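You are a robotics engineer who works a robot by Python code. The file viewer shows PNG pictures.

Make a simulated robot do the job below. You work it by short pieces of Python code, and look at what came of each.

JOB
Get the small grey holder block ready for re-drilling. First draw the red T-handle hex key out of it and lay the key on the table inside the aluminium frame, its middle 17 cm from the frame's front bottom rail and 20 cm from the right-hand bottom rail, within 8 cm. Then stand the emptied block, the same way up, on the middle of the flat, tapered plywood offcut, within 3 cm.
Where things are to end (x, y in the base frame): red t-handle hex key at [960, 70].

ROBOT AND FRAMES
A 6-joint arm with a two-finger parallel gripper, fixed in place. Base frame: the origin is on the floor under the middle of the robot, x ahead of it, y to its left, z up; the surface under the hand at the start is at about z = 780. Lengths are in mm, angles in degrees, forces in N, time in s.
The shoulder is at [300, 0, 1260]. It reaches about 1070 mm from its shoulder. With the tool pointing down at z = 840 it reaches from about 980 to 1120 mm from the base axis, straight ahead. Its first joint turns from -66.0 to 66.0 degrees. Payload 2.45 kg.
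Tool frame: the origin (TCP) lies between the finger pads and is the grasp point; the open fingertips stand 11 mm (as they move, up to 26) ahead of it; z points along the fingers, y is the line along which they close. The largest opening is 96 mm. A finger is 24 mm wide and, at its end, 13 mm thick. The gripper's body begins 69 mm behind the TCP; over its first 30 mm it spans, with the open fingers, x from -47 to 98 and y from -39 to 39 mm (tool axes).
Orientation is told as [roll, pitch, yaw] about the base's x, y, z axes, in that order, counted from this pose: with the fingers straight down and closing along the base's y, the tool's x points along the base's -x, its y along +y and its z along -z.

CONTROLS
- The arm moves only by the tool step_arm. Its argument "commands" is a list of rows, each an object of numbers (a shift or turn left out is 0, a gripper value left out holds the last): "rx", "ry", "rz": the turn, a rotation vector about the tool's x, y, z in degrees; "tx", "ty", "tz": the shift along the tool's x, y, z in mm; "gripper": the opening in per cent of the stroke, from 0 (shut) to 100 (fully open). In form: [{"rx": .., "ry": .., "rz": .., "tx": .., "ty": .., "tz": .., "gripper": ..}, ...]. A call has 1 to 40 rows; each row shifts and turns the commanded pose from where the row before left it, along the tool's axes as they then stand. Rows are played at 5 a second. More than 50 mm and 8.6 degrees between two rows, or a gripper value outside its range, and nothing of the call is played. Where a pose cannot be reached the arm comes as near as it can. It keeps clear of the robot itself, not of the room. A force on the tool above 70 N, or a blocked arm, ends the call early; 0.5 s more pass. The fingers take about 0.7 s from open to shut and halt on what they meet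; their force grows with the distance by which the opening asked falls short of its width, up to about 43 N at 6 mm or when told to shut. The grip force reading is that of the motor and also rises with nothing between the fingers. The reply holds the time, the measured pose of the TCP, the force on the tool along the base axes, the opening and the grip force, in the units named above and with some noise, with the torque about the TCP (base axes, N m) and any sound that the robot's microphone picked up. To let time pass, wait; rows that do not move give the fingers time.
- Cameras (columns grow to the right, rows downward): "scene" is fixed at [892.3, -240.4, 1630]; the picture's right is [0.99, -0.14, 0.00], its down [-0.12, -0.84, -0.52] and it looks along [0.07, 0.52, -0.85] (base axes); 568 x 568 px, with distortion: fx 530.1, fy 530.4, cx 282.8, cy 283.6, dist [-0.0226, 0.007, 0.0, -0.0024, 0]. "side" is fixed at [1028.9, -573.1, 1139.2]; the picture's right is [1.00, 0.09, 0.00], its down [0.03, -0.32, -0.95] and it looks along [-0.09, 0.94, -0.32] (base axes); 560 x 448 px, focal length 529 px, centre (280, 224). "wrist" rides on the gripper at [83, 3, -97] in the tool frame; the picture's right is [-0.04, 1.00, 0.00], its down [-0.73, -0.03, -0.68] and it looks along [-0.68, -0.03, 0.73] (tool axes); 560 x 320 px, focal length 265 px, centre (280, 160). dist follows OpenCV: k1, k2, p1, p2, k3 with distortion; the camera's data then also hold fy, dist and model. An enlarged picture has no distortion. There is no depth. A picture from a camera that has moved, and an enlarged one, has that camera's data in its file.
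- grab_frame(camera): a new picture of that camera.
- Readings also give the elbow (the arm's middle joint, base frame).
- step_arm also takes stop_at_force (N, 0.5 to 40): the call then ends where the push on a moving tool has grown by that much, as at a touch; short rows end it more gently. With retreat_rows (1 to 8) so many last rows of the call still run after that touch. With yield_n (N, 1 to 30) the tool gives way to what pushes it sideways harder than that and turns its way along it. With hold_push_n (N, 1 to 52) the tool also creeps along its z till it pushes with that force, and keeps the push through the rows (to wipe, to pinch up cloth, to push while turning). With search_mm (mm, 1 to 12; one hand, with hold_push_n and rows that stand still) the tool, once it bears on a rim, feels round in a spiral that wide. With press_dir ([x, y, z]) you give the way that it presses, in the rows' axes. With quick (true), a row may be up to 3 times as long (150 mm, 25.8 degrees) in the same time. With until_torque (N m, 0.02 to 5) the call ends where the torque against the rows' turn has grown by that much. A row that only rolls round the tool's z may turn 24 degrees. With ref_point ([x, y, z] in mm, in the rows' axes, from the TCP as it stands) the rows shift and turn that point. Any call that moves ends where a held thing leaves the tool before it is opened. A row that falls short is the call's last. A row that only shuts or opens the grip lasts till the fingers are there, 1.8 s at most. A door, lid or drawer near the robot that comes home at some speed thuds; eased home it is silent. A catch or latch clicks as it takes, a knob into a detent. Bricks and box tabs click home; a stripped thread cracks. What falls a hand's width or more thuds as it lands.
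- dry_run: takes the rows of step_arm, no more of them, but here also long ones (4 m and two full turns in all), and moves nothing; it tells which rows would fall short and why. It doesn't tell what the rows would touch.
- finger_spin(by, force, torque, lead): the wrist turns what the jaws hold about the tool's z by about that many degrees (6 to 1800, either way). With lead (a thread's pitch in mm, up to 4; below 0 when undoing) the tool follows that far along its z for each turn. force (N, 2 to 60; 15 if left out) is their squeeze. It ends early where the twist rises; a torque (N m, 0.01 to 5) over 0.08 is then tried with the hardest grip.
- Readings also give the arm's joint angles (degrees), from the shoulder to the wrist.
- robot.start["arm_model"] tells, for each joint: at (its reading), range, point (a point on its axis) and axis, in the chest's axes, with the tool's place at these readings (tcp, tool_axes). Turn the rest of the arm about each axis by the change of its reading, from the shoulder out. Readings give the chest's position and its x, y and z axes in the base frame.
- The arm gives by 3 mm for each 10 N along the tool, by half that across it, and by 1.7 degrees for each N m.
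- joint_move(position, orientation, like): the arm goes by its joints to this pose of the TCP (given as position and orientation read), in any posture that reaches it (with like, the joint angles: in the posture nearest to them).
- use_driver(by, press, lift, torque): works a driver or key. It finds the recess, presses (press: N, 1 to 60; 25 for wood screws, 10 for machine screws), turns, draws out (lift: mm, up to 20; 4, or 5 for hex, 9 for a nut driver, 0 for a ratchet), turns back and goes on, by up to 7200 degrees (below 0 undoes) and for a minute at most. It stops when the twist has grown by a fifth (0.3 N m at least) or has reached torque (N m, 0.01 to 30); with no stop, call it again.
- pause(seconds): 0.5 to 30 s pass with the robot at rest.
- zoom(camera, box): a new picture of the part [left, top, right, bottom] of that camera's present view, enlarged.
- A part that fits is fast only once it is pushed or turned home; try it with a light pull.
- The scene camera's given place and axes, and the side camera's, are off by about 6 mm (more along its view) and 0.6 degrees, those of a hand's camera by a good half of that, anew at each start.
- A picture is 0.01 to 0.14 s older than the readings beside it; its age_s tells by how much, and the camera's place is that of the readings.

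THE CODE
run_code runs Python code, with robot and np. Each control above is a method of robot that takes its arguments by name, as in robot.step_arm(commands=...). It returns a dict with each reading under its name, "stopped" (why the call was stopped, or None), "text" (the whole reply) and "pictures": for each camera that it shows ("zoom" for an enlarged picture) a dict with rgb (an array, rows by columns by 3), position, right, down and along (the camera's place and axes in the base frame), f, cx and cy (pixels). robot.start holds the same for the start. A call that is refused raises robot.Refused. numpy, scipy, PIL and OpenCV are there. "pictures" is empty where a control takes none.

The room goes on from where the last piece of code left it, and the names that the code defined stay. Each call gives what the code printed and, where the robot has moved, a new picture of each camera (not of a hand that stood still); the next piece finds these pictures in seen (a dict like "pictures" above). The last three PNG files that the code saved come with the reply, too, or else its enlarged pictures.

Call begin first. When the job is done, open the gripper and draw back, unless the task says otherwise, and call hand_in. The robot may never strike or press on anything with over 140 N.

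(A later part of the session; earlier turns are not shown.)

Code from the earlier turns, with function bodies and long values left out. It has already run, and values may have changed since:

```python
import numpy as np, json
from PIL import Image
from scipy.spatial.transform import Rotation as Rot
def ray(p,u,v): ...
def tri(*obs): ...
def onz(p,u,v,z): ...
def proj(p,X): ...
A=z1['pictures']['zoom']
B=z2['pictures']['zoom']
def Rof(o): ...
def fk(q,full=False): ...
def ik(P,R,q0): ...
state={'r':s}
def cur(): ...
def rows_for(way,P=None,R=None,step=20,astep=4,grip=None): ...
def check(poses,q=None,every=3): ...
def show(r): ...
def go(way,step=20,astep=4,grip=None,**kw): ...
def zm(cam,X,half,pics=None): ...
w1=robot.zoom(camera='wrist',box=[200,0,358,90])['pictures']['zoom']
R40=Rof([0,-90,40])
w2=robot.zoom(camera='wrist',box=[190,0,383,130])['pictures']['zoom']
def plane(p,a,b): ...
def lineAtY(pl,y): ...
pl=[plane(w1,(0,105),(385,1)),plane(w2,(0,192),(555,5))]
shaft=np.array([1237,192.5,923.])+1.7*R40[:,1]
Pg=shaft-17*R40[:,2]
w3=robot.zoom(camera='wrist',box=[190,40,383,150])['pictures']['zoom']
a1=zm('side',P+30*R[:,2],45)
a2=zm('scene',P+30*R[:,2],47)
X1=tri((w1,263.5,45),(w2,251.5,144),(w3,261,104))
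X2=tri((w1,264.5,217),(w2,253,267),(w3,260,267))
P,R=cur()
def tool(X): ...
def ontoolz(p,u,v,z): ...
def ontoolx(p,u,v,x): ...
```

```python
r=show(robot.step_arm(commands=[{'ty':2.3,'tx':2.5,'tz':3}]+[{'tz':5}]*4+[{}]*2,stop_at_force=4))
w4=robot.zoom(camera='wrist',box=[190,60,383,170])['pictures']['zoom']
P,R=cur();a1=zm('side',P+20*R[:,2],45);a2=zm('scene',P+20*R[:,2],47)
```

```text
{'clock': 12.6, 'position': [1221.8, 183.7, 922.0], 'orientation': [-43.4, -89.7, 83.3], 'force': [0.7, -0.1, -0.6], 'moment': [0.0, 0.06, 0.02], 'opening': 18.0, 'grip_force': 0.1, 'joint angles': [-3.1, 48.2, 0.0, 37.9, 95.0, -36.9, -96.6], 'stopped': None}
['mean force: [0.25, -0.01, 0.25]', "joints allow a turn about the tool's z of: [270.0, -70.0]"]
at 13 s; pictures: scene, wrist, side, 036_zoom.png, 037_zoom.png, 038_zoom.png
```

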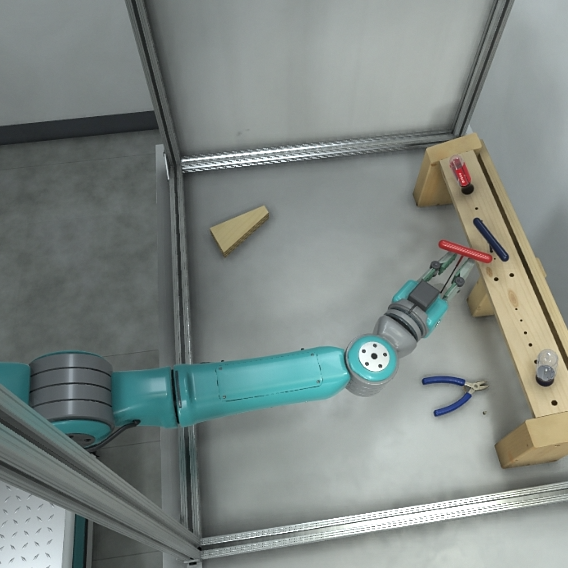

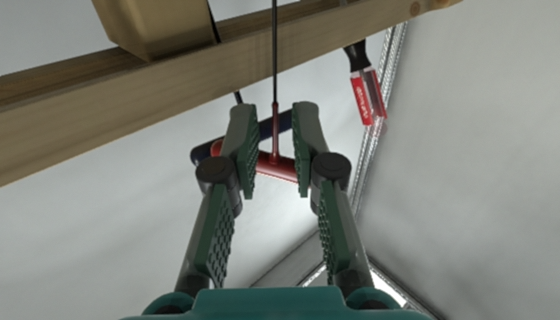

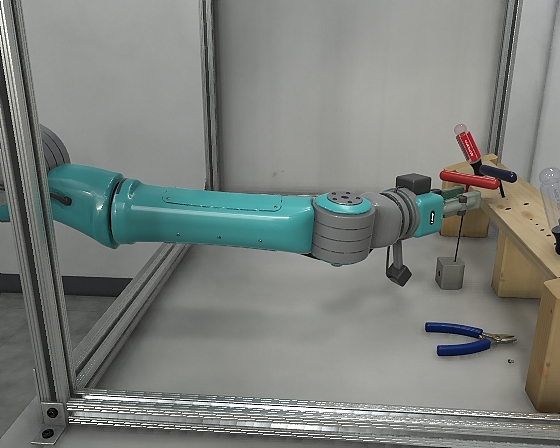

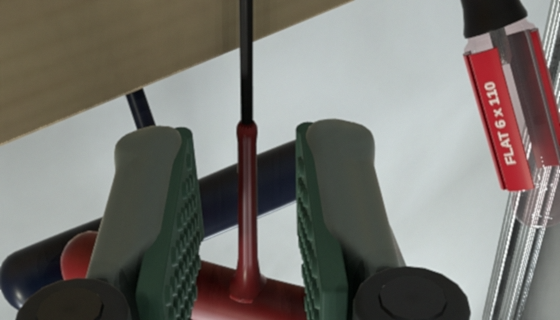

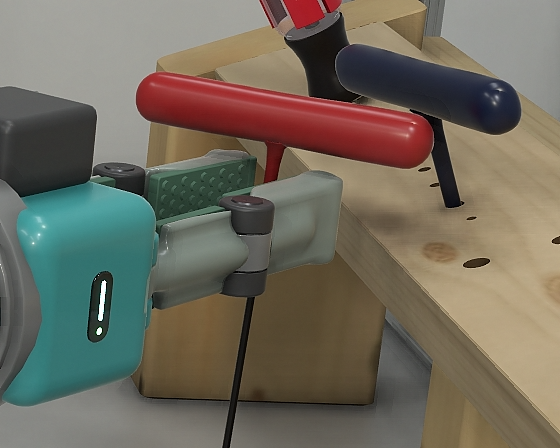

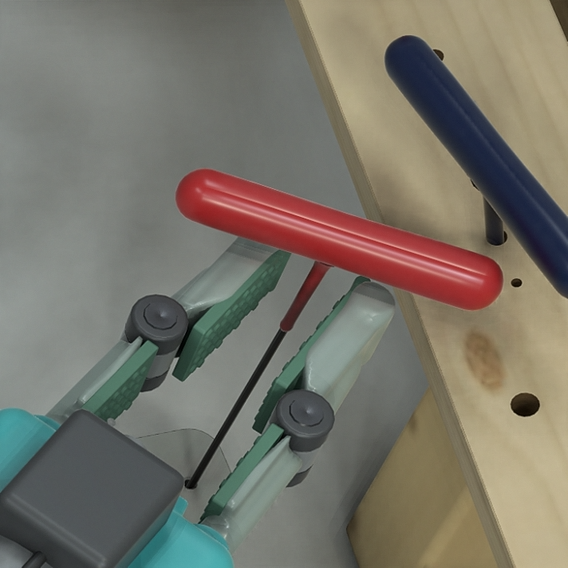

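```python
pa=ontoolz(w4,246,2,18.5);pb=ontoolz(w4,247.5,280,18);print(pa,pb)
lean=np.degrees(np.arctan2(pa[1]-pb[1],pa[0]-pb[0]));print(lean)
print('hole->top in tool',R.T@(np.array([1228.7,187.4,829.5])-np.array([1234.4,185.,957.5])))
r=show(robot.step_arm(commands=[{'rz':1.3},{'rz':1.2,'gripper':12},{},{}]))
r=show(robot.step_arm(commands=[{'gripper':7},{},{'gripper':0},{},{},{}]))
w5=robot.zoom(camera='wrist',box=[190,60,383,170])['pictures']['zoom']
P,R=cur();a1=zm('side',[1230,190,880],75);a2=zm('scene',[1230,190,880],60)
```

```text
[35.6 -0.5 18.5] [-20.6  -3.2  18. ]
2.708617966855063
hole->top in tool [128.    6.   -2.3]
{'clock': 13.5, 'position': [1221.4, 183.8, 921.9], 'orientation': [83.8, -87.7, -44.0], 'force': [0.9, 0.1, -0.2], 'moment': [-0.01, -0.03, 0.0], 'opening': 12.3, 'grip_force': 0.1, 'joint angles': [-3.2, 48.1, 0.0, 38.1, 94.8, -36.9, -93.9], 'stopped': None}
['mean force: [-0.15, 0.42, -0.11]', "joints allow a turn about the tool's z of: [260.0, -70.0]"]
{'clock': 15.5, 'position': [1222.0, 183.6, 922.5], 'orientation': [83.2, -87.6, -43.3], 'force': [-0.5, -0.1, 0.2], 'moment': [0.06, 0.03, 0.0], 'opening': 3.4, 'grip_force': 39.3, 'joint angles': [-3.1, 48.2, 0.0, 38.0, 94.8, -37.0, -93.7], 'stopped': None}
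['mean force: [0.16, -0.01, 0.18]', "joints allow a turn about the tool's z of: [260.0, -70.0]"]
at 16 s; pictures: scene, wrist, side, 042_zoom.png, 043_zoom.png, 044_zoom.png
```

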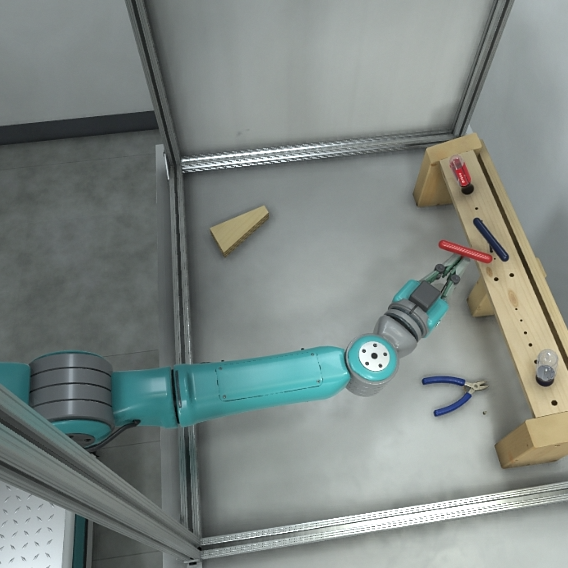

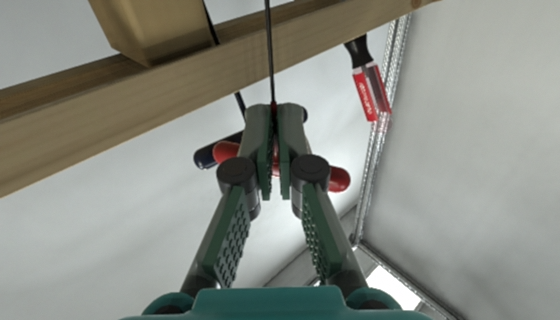

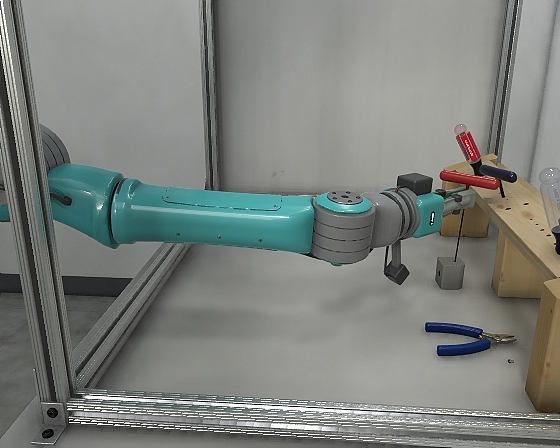

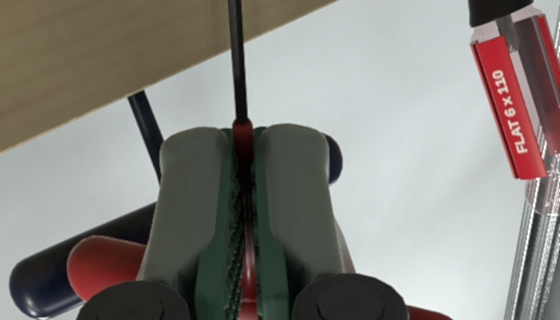

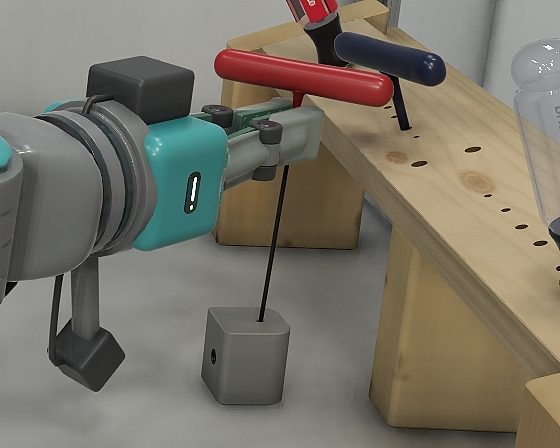

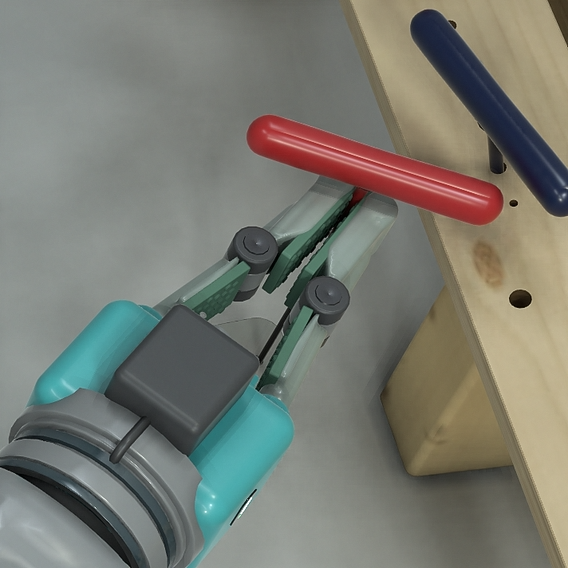

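```python
P,R=cur();piv=np.array([1232,194.5,808.])
dR=Rot.from_rotvec(np.radians([-1.0,-2.2,0])).as_matrix()
P1=piv+dR@(P-piv)+[0,0,2];R1=dR@R
print(P1-P)
r=go([(P1,R1),(P1+[0,0,14],R1)],step=2.5,astep=1,stop_at_force=6)
r=show(robot.step_arm(commands=[{}]*3))
a1=zm('side',[1230,190,890],75);a2=zm('scene',[1240,190,930],47);a3=zm('side',[1230,190,810],30)
```

```text
[-4.4  2.   1.7]
{'clock': 17.6, 'position': [1216.7, 185.6, 937.6], 'orientation': [154.0, -88.9, -114.2], 'force': [0.4, 0.8, -0.5], 'moment': [-0.01, -0.03, -0.03], 'opening': 3.4, 'grip_force': 40.2, 'joint angles': [-3.3, 46.7, 0.0, 42.4, 92.9, -36.7, -92.5], 'stopped': None}
["joints allow a turn about the tool's z of: [260.0, -80.0]"]
{'clock': 18.3, 'position': [1216.9, 185.4, 937.5], 'orientation': [152.5, -88.9, -112.6], 'force': [-0.8, 0.1, 0.0], 'moment': [0.03, 0.01, -0.01], 'opening': 3.4, 'grip_force': 40.2, 'joint angles': [-3.3, 46.7, 0.0, 42.3, 93.0, -36.7, -92.6], 'stopped': None}
['mean force: [0.0, -0.22, -0.27]', "joints allow a turn about the tool's z of: [260.0, -80.0]"]
at 18 s; pictures: scene, wrist, side, 048_zoom.png, 049_zoom.png, 050_zoom.png
```

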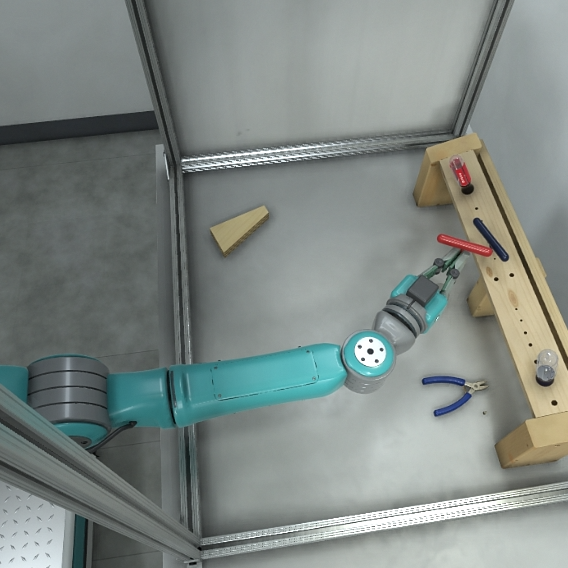

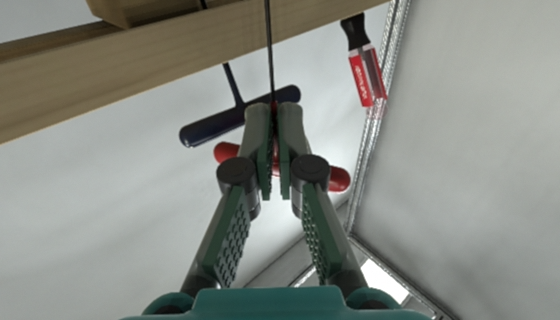

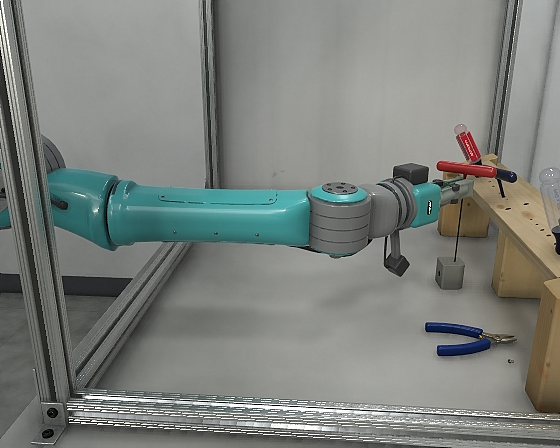

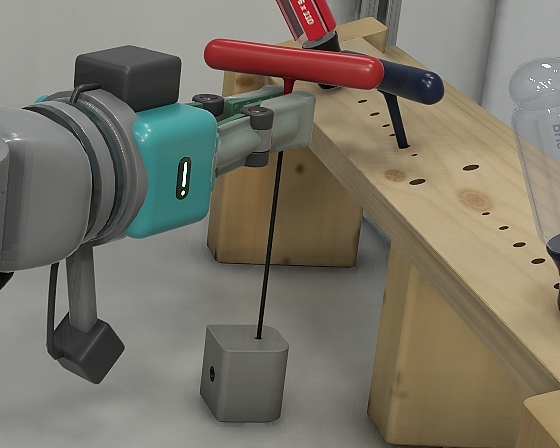

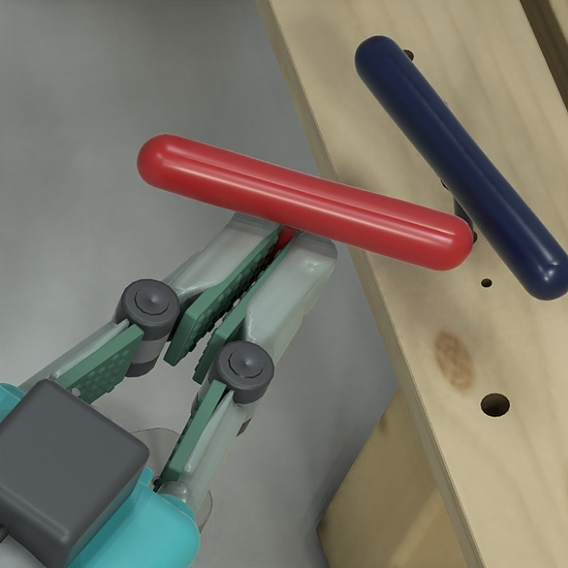

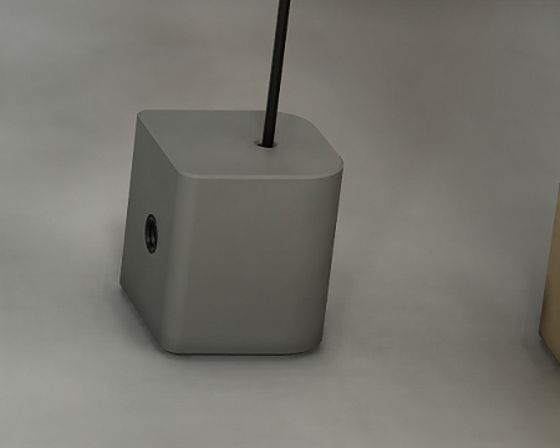

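```python
P,R=cur()
r=go([(P+[-0.8,0,12],R),(P+[-1,0,38],R)],step=3,astep=1,stop_at_force=6)
r=show(robot.step_arm(commands=[{}]*3))
a1=zm('side',[1230,190,910],85);a2=zm('scene',[1240,190,960],60);a3=zm('side',[1230,190,825],36)
```

```text
{'clock': 21.6, 'position': [1215.5, 184.4, 976.1], 'orientation': [153.7, -89.0, -113.9], 'force': [-0.1, 0.3, -0.5], 'moment': [-0.04, 0.03, 0.01], 'opening': 3.4, 'grip_force': 39.6, 'joint angles': [-3.3, 45.7, 0.0, 49.7, 84.4, -36.8, -81.9], 'stopped': None}
["joints allow a turn about the tool's z of: [250.0, -90.0]"]
{'clock': 22.3, 'position': [1215.7, 184.6, 976.2], 'orientation': [152.7, -89.1, -112.7], 'force': [0.6, -0.4, -0.1], 'moment': [0.02, 0.02, 0.03], 'opening': 3.4, 'grip_force': 39.8, 'joint angles': [-3.3, 45.8, 0.0, 49.6, 84.4, -36.8, -81.9], 'stopped': None}
['mean force: [-0.05, 0.25, -0.02]', "joints allow a turn about the tool's z of: [250.0, -90.0]"]
at 22 s; pictures: scene, wrist, side, 054_zoom.png, 055_zoom.png, 056_zoom.png
```

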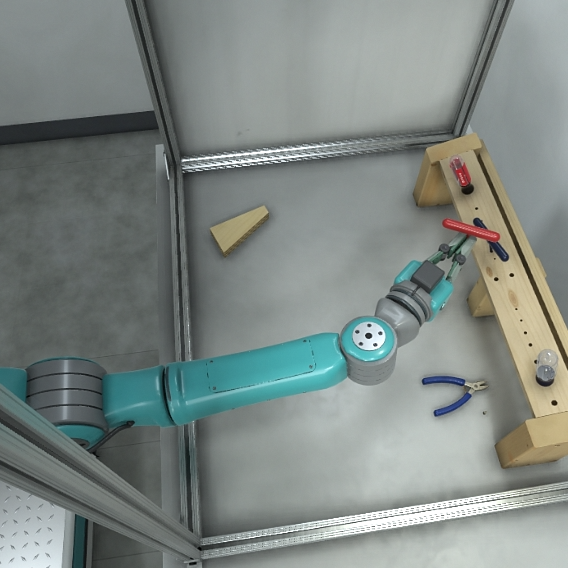

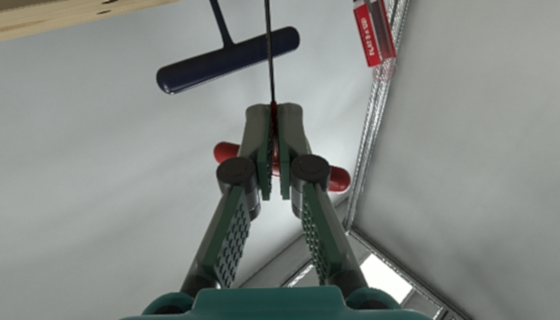

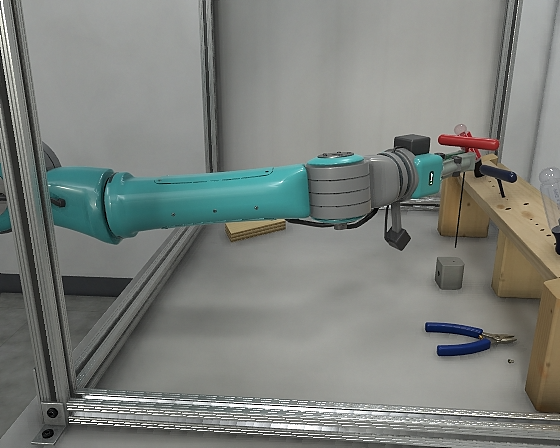

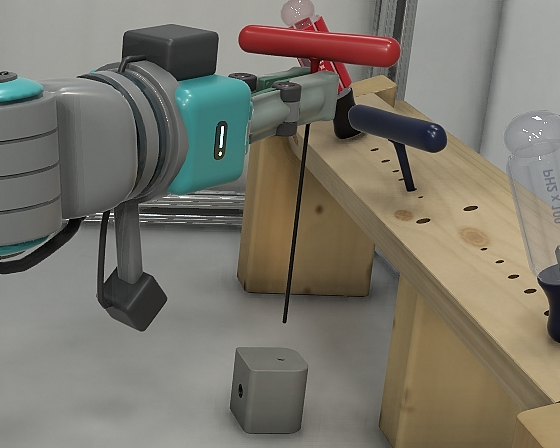

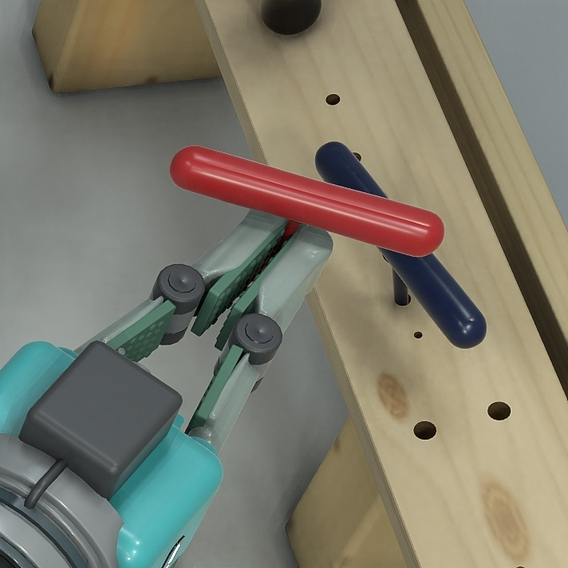

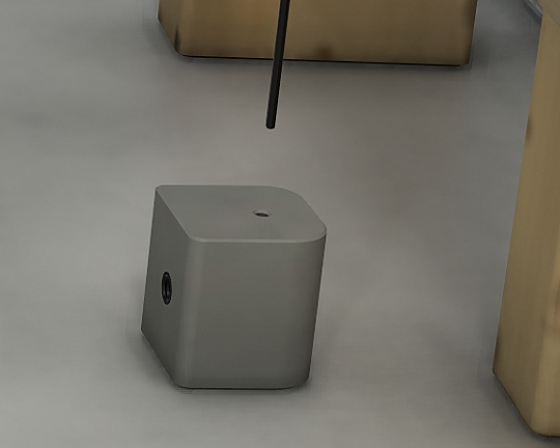

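```python
P,R=cur()
hL=tri((a1,253,40),(a2,191,167));hR=tri((a1,386,52),(a2,423,234));print(hL,hR)
hd=R.T@(hR[0]-hL[0]);print(hd,np.degrees(np.arctan2(hd[2],-hd[1])))
Rlay=Rof([-20,-3.5,0])
way=[(P-70*R[:,2]+[0,0,10],R),([1080,90,965],Rof([0,-50,22])),([1020,68,900],Rof([-15,-15,4])),([995,76,850],Rlay)]
rows,poses=rows_for(way,step=15,astep=3.5);print(len(rows));q=check(poses)
print(ik(np.array([995,76,805.]),Rlay,q))
print('tip min z',min((p+132*r_[:,0]+18*r_[:,2])[2] for p,r_ in poses))
print(robot.dry_run(commands=rows[:40])['text'])
```

```text
(array([1197. ,  205.6, 1009.7]), [2.5, 2.5]) (array([1258.4,  169.4, 1011.1]), [3.6, 3.6])
[ -1.6 -67.2  23.8] 19.49586193991785
35
0 [1205.   175.6  978. ] [ -2.6  43.9   0.   53.   82.3 -37.8 -79.3] err 0.0 el [638.7  15.1 968.2] wr [1035.2   33.2  974.9] z@rail 970
3 [1172.8  148.6  983.4] [ -0.5  38.2   0.   64.1  76.6 -40.8 -71.5] err 0.0 el [608.5   2.5 936.3] wr [1003.     6.2  980.3] z@rail 954
6 [1149.5  132.   982.1] [  0.1  34.5   0.   74.   60.7 -44.1 -55. ] err 0.0 el [586.7  -1.  916.8] wr [ 974.2   -2.  1003.2] z@rail 958
9 [1130.5  120.5  977.4] [ -0.2  32.7   0.   81.8  43.1 -51.1 -38.1] err 0.0 el [575.7   0.7 908. ] wr [ 952.     2.2 1034.4] z@rail 973
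12 [1111.6  109.1  972.8] [ -0.9  32.1   0.   87.4  30.2 -60.5 -26.9] err 0.0 el [572.2   3.8 905.3] wr [ 936.     9.4 1064.1] z@rail 992
15 [1092.6   97.6  968.1] [ -1.8  32.5   0.   91.1  20.6 -70.9 -19.5] err 0.0 el [574.5   8.1 907.1] wr [ 926.    19.  1091.3] z@rail 1010
18 [1075.4   88.3  960. ] [ -3.2  33.3   0.   92.8  12.1 -80.3 -14.1] err 0.0 el [579.4  15.1 911.2] wr [ 922.1   34.1 1110.6] z@rail 1022
21 [1061.5   83.2  945. ] [ -5.3  34.2   0.   92.2   3.4 -87.6  -9.1] err 0.0 el [584.   25.9 915.6] wr [ 924.5   57.4 1117.2] z@rail 1026
24 [1047.7   78.2  930. ] [ -7.3  35.5   0.   90.2  -4.3 -94.6  -5.1] err 0.0 el [590.4  36.7 922. ] wr [ 932.2   80.3 1119.1] z@rail 1026
27 [1033.8   73.1  915. ] [  -9.    37.1    0.    86.8  -11.3 -101.    -1.7] err 0.0 el [598.1  46.9 930. ] wr [ 944.6  101.9 1115.8] z@rail 1022
30 [1020.   68.  900.] [ -10.5   38.8    0.    82.1  -17.3 -106.9    1.3] err 0.0 el [606.7  56.1 939.4] wr [ 960.7  121.4 1106.7] z@rail 1017
33 [1001.2   74.   862.5] [ -12.1   39.6    0.    75.1  -21.  -110.8    3.9] err 0.0 el [609.1  65.8 943.6] wr [ 976.7  144.6 1071.1] z@rail 999
34 [995.  76. 850.] [ -12.6   40.     0.    72.4  -21.9 -111.9    4.9] err 0.0 el [610.6  68.9 945.7] wr [ 982.3  151.9 1057.8] z@rail 994
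(array([ -12.6,   38.4,    0. ,   68.6,  -21.2, -106.9,    7. ]), np.float64(3.464614592802436e-12))
tip min z 825.058674498119
every row is in reach
at 22 s; pictures: scene, wrist, side
```

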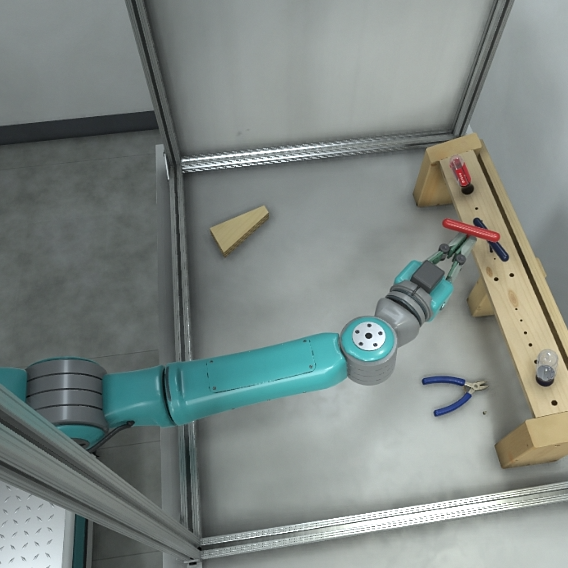

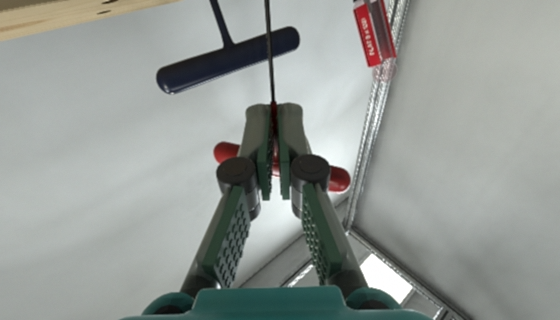

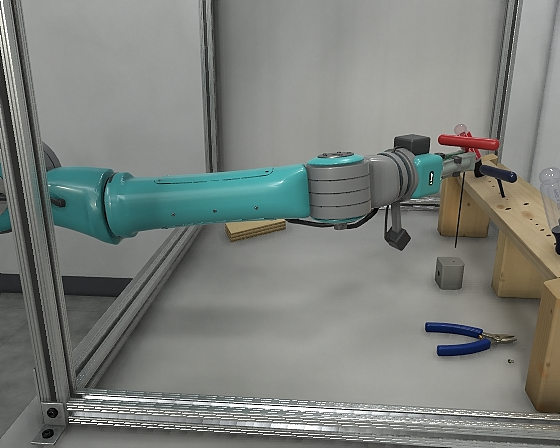

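```python
Rlay=Rof([-18,-3.0,0])
way[-1]=([995,76,850],Rlay)
r=go(way,step=15,astep=3.5)
r=show(robot.step_arm(commands=[{}]*3))
a1=zm('side',[965,70,820],75);a2=zm('scene',[965,70,830],65)
```

```text
{'clock': 28.9, 'position': [1027.3, 70.6, 906.4], 'orientation': [-13.1, -18.8, 6.9], 'force': [0.5, -0.6, -1.0], 'moment': [-0.03, 0.02, -0.01], 'opening': 0.0, 'grip_force': 34.8, 'joint angles': [-9.7, 37.8, 0.0, 85.0, -14.5, -104.2, -0.7], 'stopped': 'stopped in row 31: the held thing left the tool; the commanded pose is now the measured one'}
["joints allow a turn about the tool's z of: [170.0, -170.0]", 'stopped in row 31: the held thing left the tool; the commanded pose is now the measured one']
{'clock': 29.7, 'position': [1027.3, 70.6, 906.3], 'orientation': [-13.0, -18.8, 6.8], 'force': [-1.1, -0.1, 0.2], 'moment': [0.0, -0.01, 0.02], 'opening': 0.0, 'grip_force': 36.6, 'joint angles': [-9.8, 37.9, 0.0, 85.0, -14.5, -104.2, -0.7], 'stopped': None}
['mean force: [-0.01, -0.08, -0.37]', "joints allow a turn about the tool's z of: [170.0, -170.0]"]
at 30 s; pictures: scene, wrist, side, 062_zoom.png, 063_zoom.png
```

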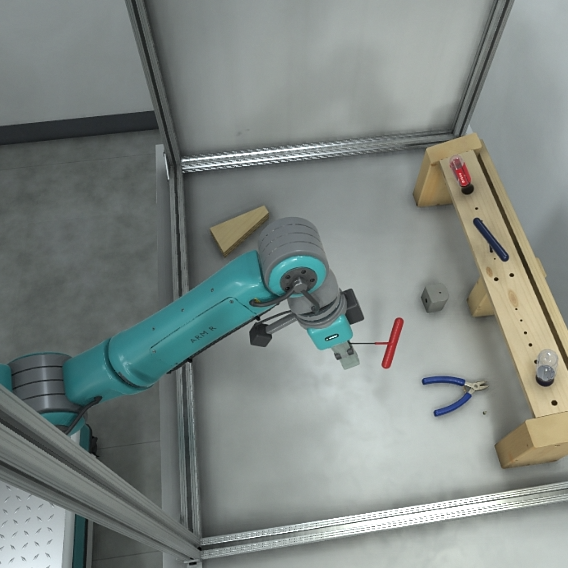

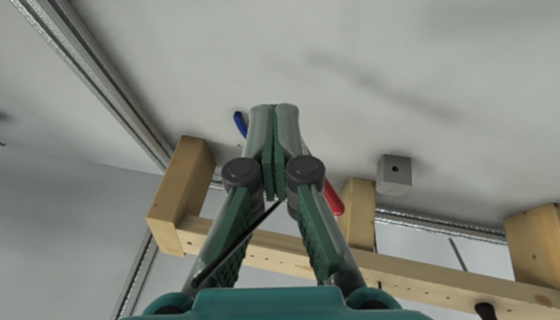

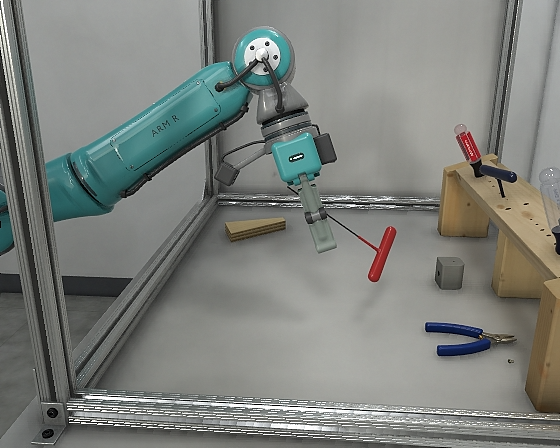

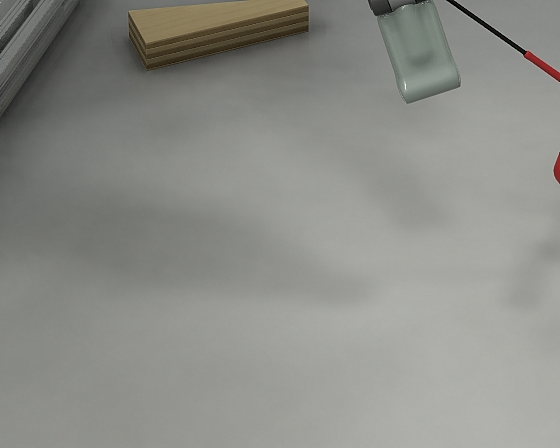

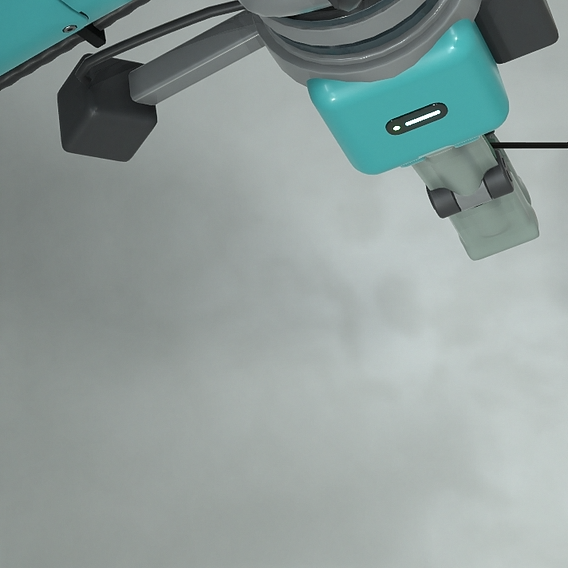

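```python
k1=robot.zoom(camera='side',box=[270,160,420,290])['pictures']['zoom']
k2=robot.zoom(camera='scene',box=[315,295,415,395])['pictures']['zoom']
k3=robot.zoom(camera='wrist',box=[150,150,400,310])['pictures']['zoom']
```

```text
at 30 s; pictures: 065_zoom.png, 066_zoom.png, 067_zoom.png
```

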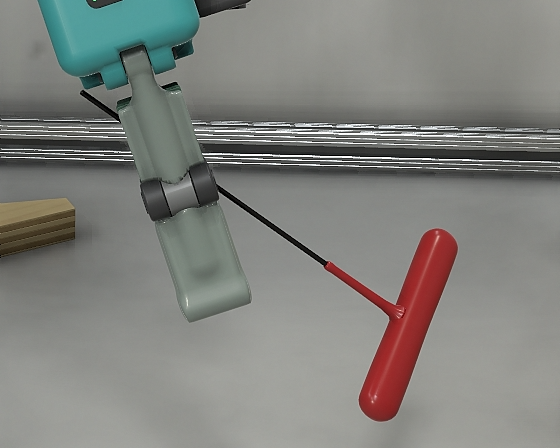

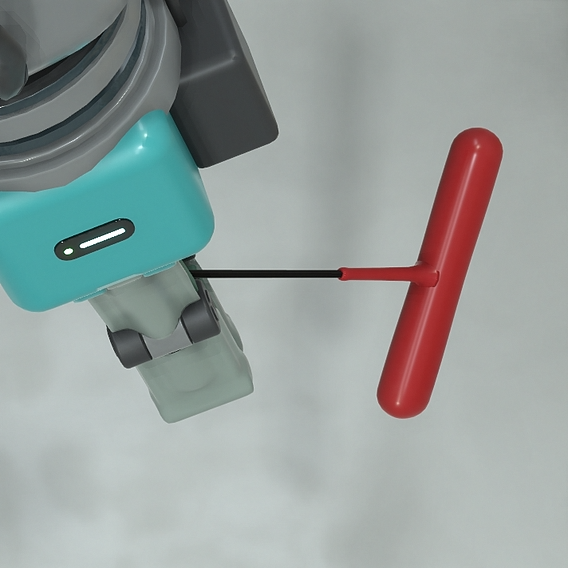

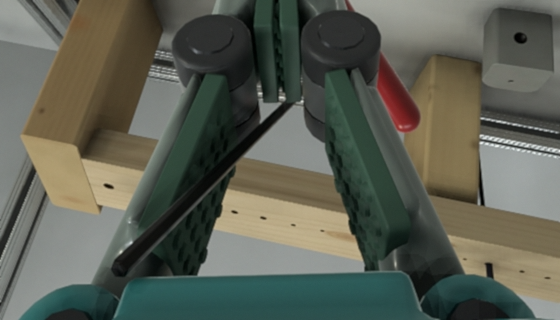

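```python
P,R=cur()
pts={'lowEnd':tri((k1,379,402),(k2,403,393)),'highEnd':tri((k1,439,247),(k2,476,154)),'sleeve':tri((k1,328,265),(k2,342,274)),'tip':tri((k1,82,93),(k3,121,268))}
for k,v in pts.items(): print(k,v,R.T@(v[0]+[3,5,-7]-P))
for d in ([0,0,-30],[-50,0,-40],[-90,0,-45],[-90,0,-70]):
    print(d,ik(P+d,R,state['r']['joint angles']))
```

```text
lowEnd (array([1095. ,   58.1,  857.2]), [2.4, 2.4]) [-47.5   1.6  77.1]
highEnd (array([1119.3,  106.1,  902.4]), [2.6, 2.6]) [-90.3  37.7  34.7]
sleeve (array([1074.6,   75. ,  904.7]), [2.3, 2.3]) [-45.6   8.8  23.2]
tip (array([980.3,  64.5, 970.2]), [1.0, 1.0]) [ 23.1 -11.3 -67.2]
[0, 0, -30] (array([  -9.8,   36.2,    0. ,   82.8,  -14.2, -100.5,    0.3]), np.float64(4.872274924846833e-13))
[-50, 0, -40] (array([ -10.6,   29.7,    0. ,   92.6,  -14.6, -103.9,    0.1]), np.float64(3.4723952119407705e-13))
[-90, 0, -45] (array([ -11.3,   24.9,    0. ,   99.9,  -15. , -106.5,    0.1]), np.float64(1.6429944423199171e-13))
[-90, 0, -70] (array([ -11.3,   23.5,    0. ,   98.2,  -14.8, -103.4,    0.9]), np.float64(3.3246467952576716e-13))
at 30 s; pictures: none, as the robot has not moved
```

```python
def smooth(P1,R1=None,n=16,grip=None,**kw):
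    P,R=cur();R1=R if R1 is None else R1
    rv=Rot.from_matrix(R.T@R1).as_rotvec();way=[]
    for i in range(1,n+1):
        t=i/n;t=t*t*(3-2*t);way.append((P+(np.array(P1)-P)*t,R@Rot.from_rotvec(rv*t).as_matrix()))
    rows,_=rows_for(way,step=49,astep=8.5,grip=grip)
    return show(robot.step_arm(commands=rows,**kw))
r=smooth(P+[-35,0,-49],n=12)
P,R=cur()
k1=zm('side',P+[40,0,-10],65);k2=zm('scene',P+[40,0,-10],50)
k3=robot.zoom(camera='wrist',box=[150,150,400,310])['pictures']['zoom']
```

```text
{'clock': 32.4, 'position': [992.5, 69.7, 859.5], 'orientation': [-13.1, -18.8, 6.8], 'force': [0.2, -0.3, 0.3], 'moment': [0.02, 0.03, 0.0], 'opening': 0.0, 'grip_force': 37.1, 'joint angles': [-10.3, 31.0, 0.0, 89.5, -14.5, -102.0, 0.4], 'stopped': None}
["joints allow a turn about the tool's z of: [170.0, -170.0]"]
at 32 s; pictures: scene, wrist, side, 069_zoom.png, 070_zoom.png, 071_zoom.png
```

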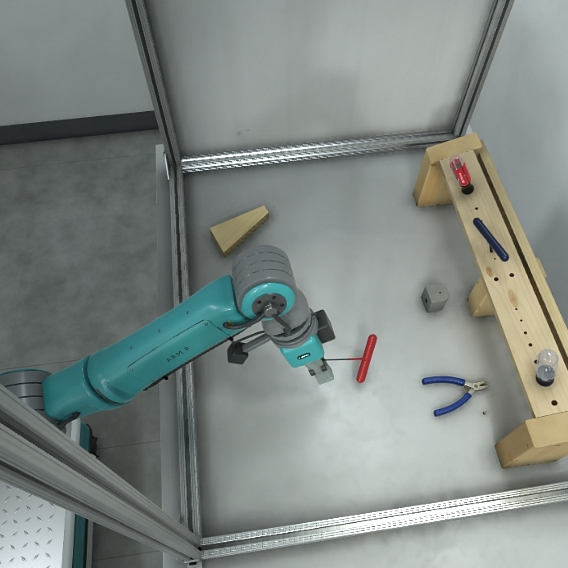

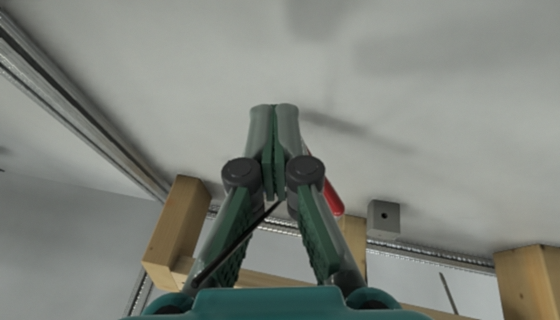

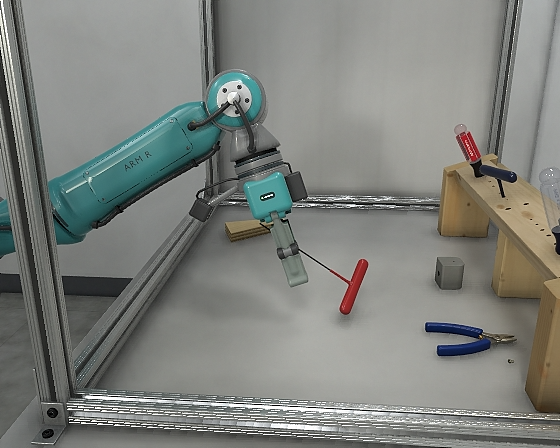

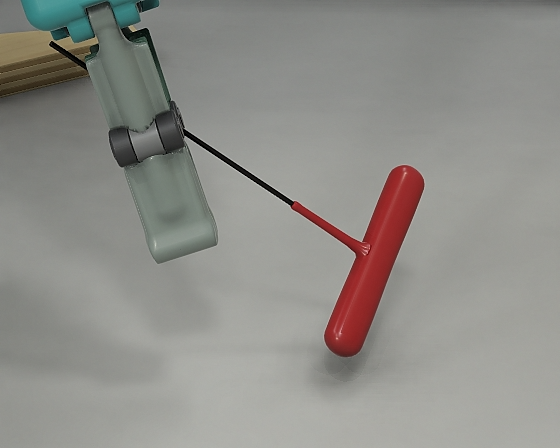

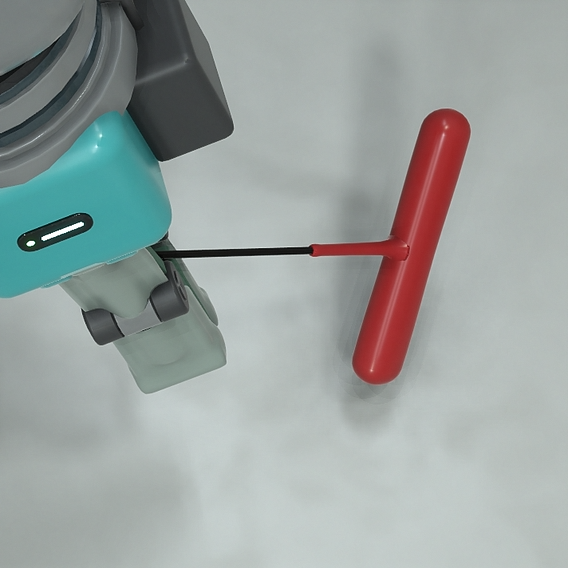

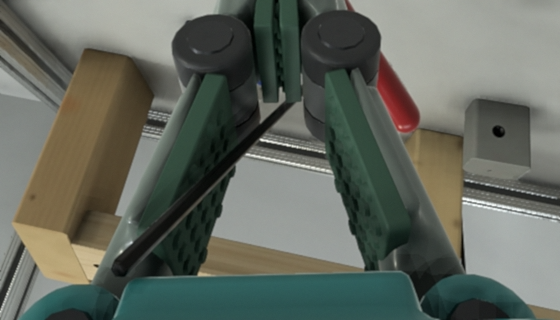

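```python
r=smooth(P+[-55,-3,-5],n=12)
P,R=cur()
r=smooth(P+[0,0,-20],n=12,stop_at_force=4)
P,R=cur()
k1=zm('side',P+[40,0,-10],65);k2=zm('scene',P+[40,0,-10],50)
k3=robot.zoom(camera='wrist',box=[150,150,400,310])['pictures']['zoom']
```

```text
{'clock': 35.1, 'position': [936.5, 69.5, 852.6], 'orientation': [-13.0, -18.8, 6.8], 'force': [0.3, -0.1, 0.7], 'moment': [-0.01, 0.0, 0.04], 'opening': 0.0, 'grip_force': 36.8, 'joint angles': [-11.1, 24.3, 0.0, 99.9, -15.0, -105.7, 0.1], 'stopped': None}
["joints allow a turn about the tool's z of: [170.0, -170.0]"]
{'clock': 37.0, 'position': [937.4, 68.1, 843.6], 'orientation': [-13.0, -18.8, 6.8], 'force': [0.8, 0.5, -0.6], 'moment': [-0.03, 0.02, -0.01], 'opening': 0.0, 'grip_force': 34.5, 'joint angles': [-11.0, 23.8, 0.0, 99.2, -14.9, -104.6, 0.4], 'stopped': 'stopped in row 8: the held thing left the tool; the commanded pose is now the measured one'}
["joints allow a turn about the tool's z of: [170.0, -170.0]", 'stopped in row 8: the held thing left the tool; the commanded pose is now the measured one']
at 37 s; pictures: scene, wrist, side, 075_zoom.png, 076_zoom.png, 077_zoom.png
```

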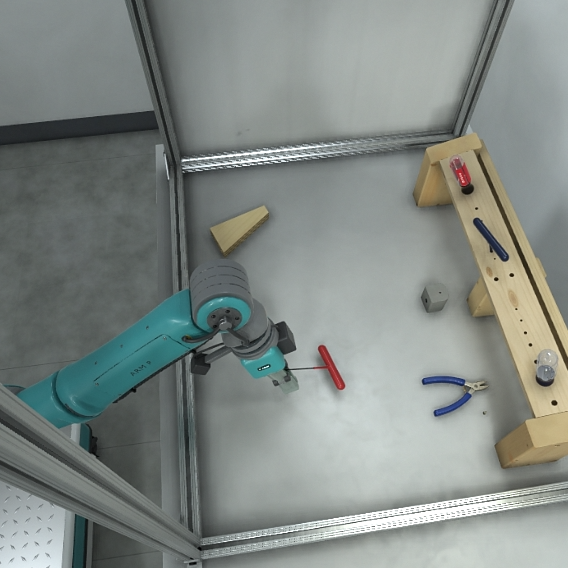

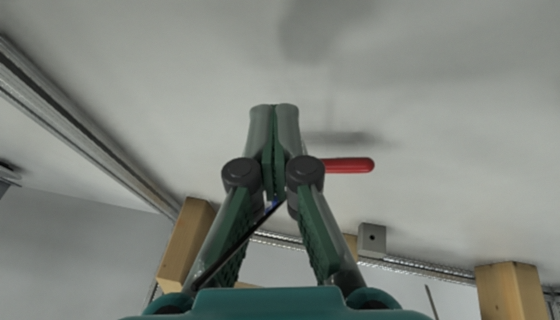

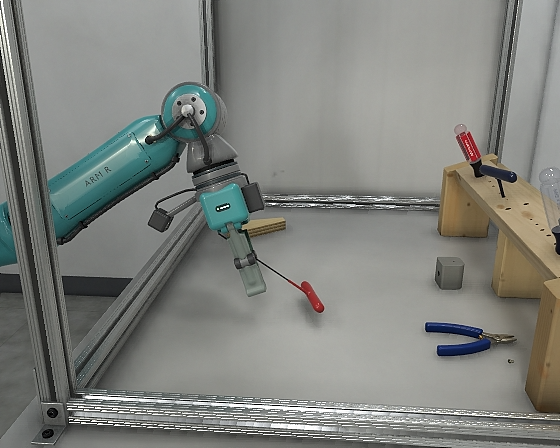

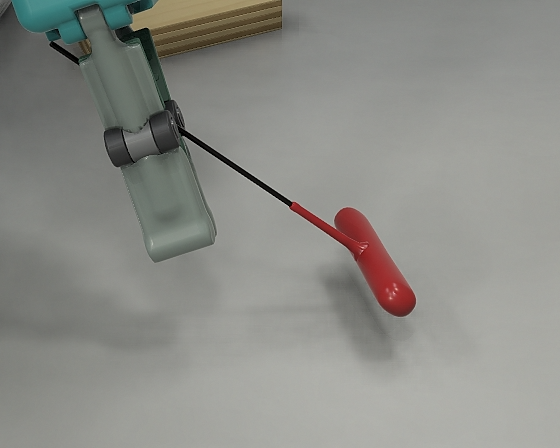

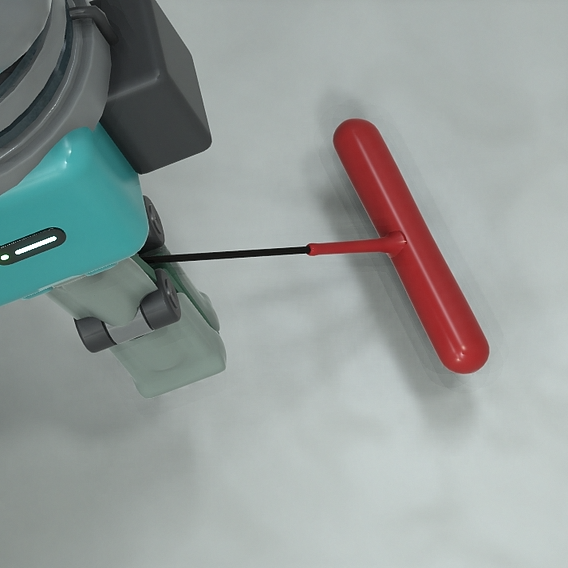

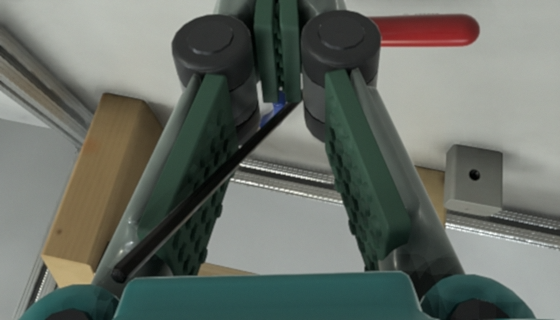

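```python
pts={'nearEnd':tri((k1,399,300),(k2,465,350)),'farEnd':tri((k1,349,222),(k2,356,141)),'sleeve':tri((k1,293,206),(k2,311,250)),'tip':tri((k1,51,44),(k3,119,275))}
for k,v in pts.items(): print(k,v,R.T@(v[0]+[3,5,-7]-P))
r=smooth(P+[0,0,-20],n=12,stop_at_force=4)
P,R=cur()
k1=zm('side',P+[40,0,0],65);k2=zm('scene',P+[40,0,0],50)
k3=robot.zoom(camera='wrist',box=[150,150,400,310])['pictures']['zoom']
```

```text
nearEnd (array([1026.1,   49.1,  813.4]), [1.9, 1.9]) [-72.6  -9.7  68. ]
farEnd (array([1005.4,  117.1,  813.2]), [3.3, 3.3]) [-60.7  57.6  48.5]
sleeve (array([984.2,  74.8, 838.9]), [2.4, 2.4]) [-44.4  11.8  25.5]
tip (array([891.2,  61.7, 906.6]), [0.6, 0.6]) [ 22.7 -11.4 -66. ]
{'clock': 40.1, 'position': [936.6, 66.5, 823.2], 'orientation': [-13.0, -18.8, 6.8], 'force': [0.5, -0.4, 0.4], 'moment': [-0.01, 0.0, 0.01], 'opening': 0.0, 'grip_force': 34.9, 'joint angles': [-10.9, 22.7, 0.0, 97.8, -14.7, -102.1, 1.0], 'stopped': None}
["joints allow a turn about the tool's z of: [170.0, -170.0]"]
at 40 s; pictures: scene, wrist, side, 080_zoom.png, 081_zoom.png, 082_zoom.png
```

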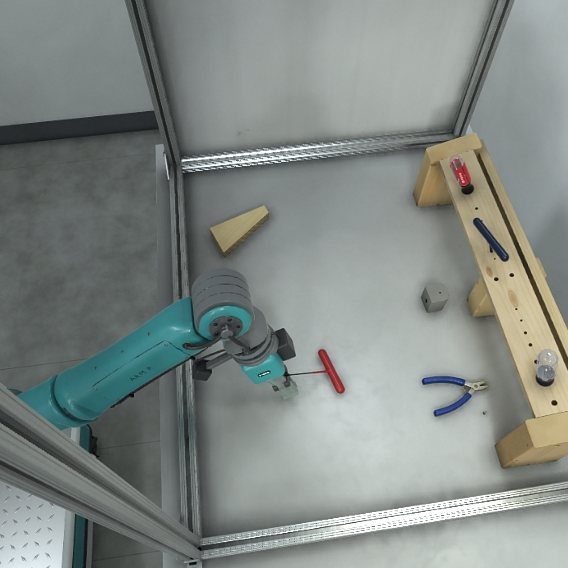

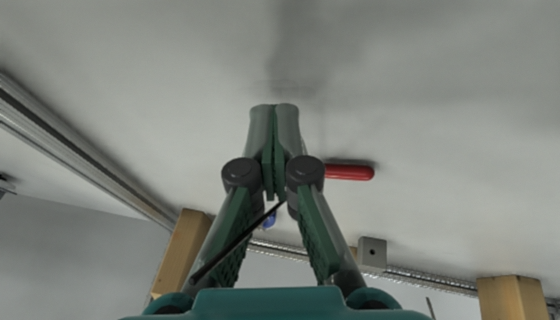

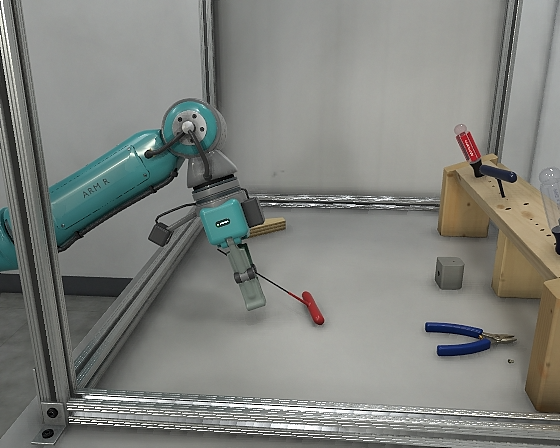

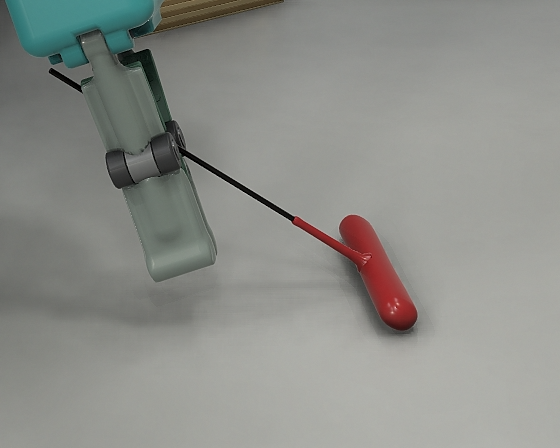

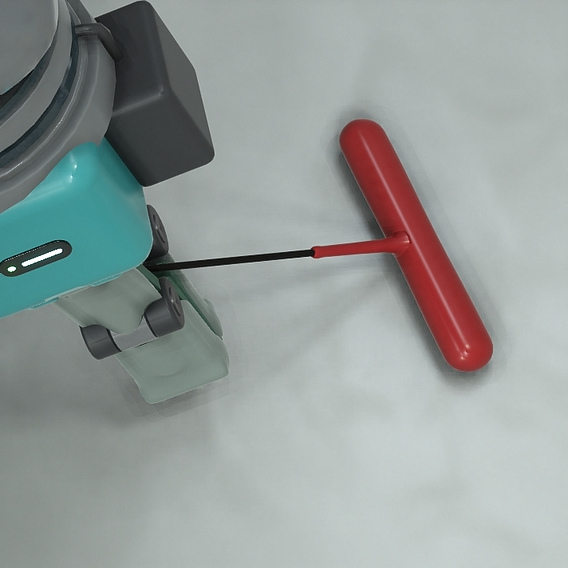

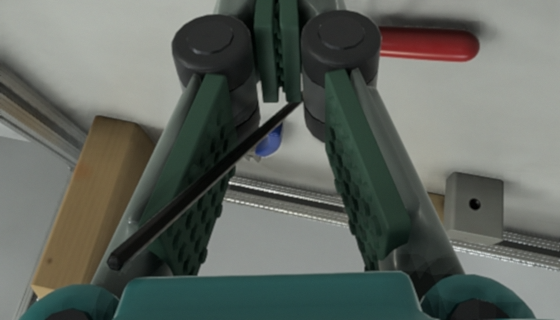

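```python
r=smooth(P+[-27,-5,-6],n=12,stop_at_force=4)
P,R=cur()
k1=zm('side',P+[55,0,0],65);k2=zm('scene',P+[55,0,0],55)
k3=robot.zoom(camera='wrist',box=[150,150,400,310])['pictures']['zoom']
```

```text
{'clock': 42.8, 'position': [908.5, 63.3, 818.1], 'orientation': [-13.0, -18.8, 6.8], 'force': [-0.4, -0.1, 0.6], 'moment': [-0.03, -0.03, 0.0], 'opening': 0.0, 'grip_force': 34.7, 'joint angles': [-11.0, 19.1, 0.0, 102.4, -14.8, -103.1, 0.8], 'stopped': None}
["joints allow a turn about the tool's z of: [170.0, -170.0]"]
at 43 s; pictures: scene, wrist, side, 085_zoom.png, 086_zoom.png, 087_zoom.png
```

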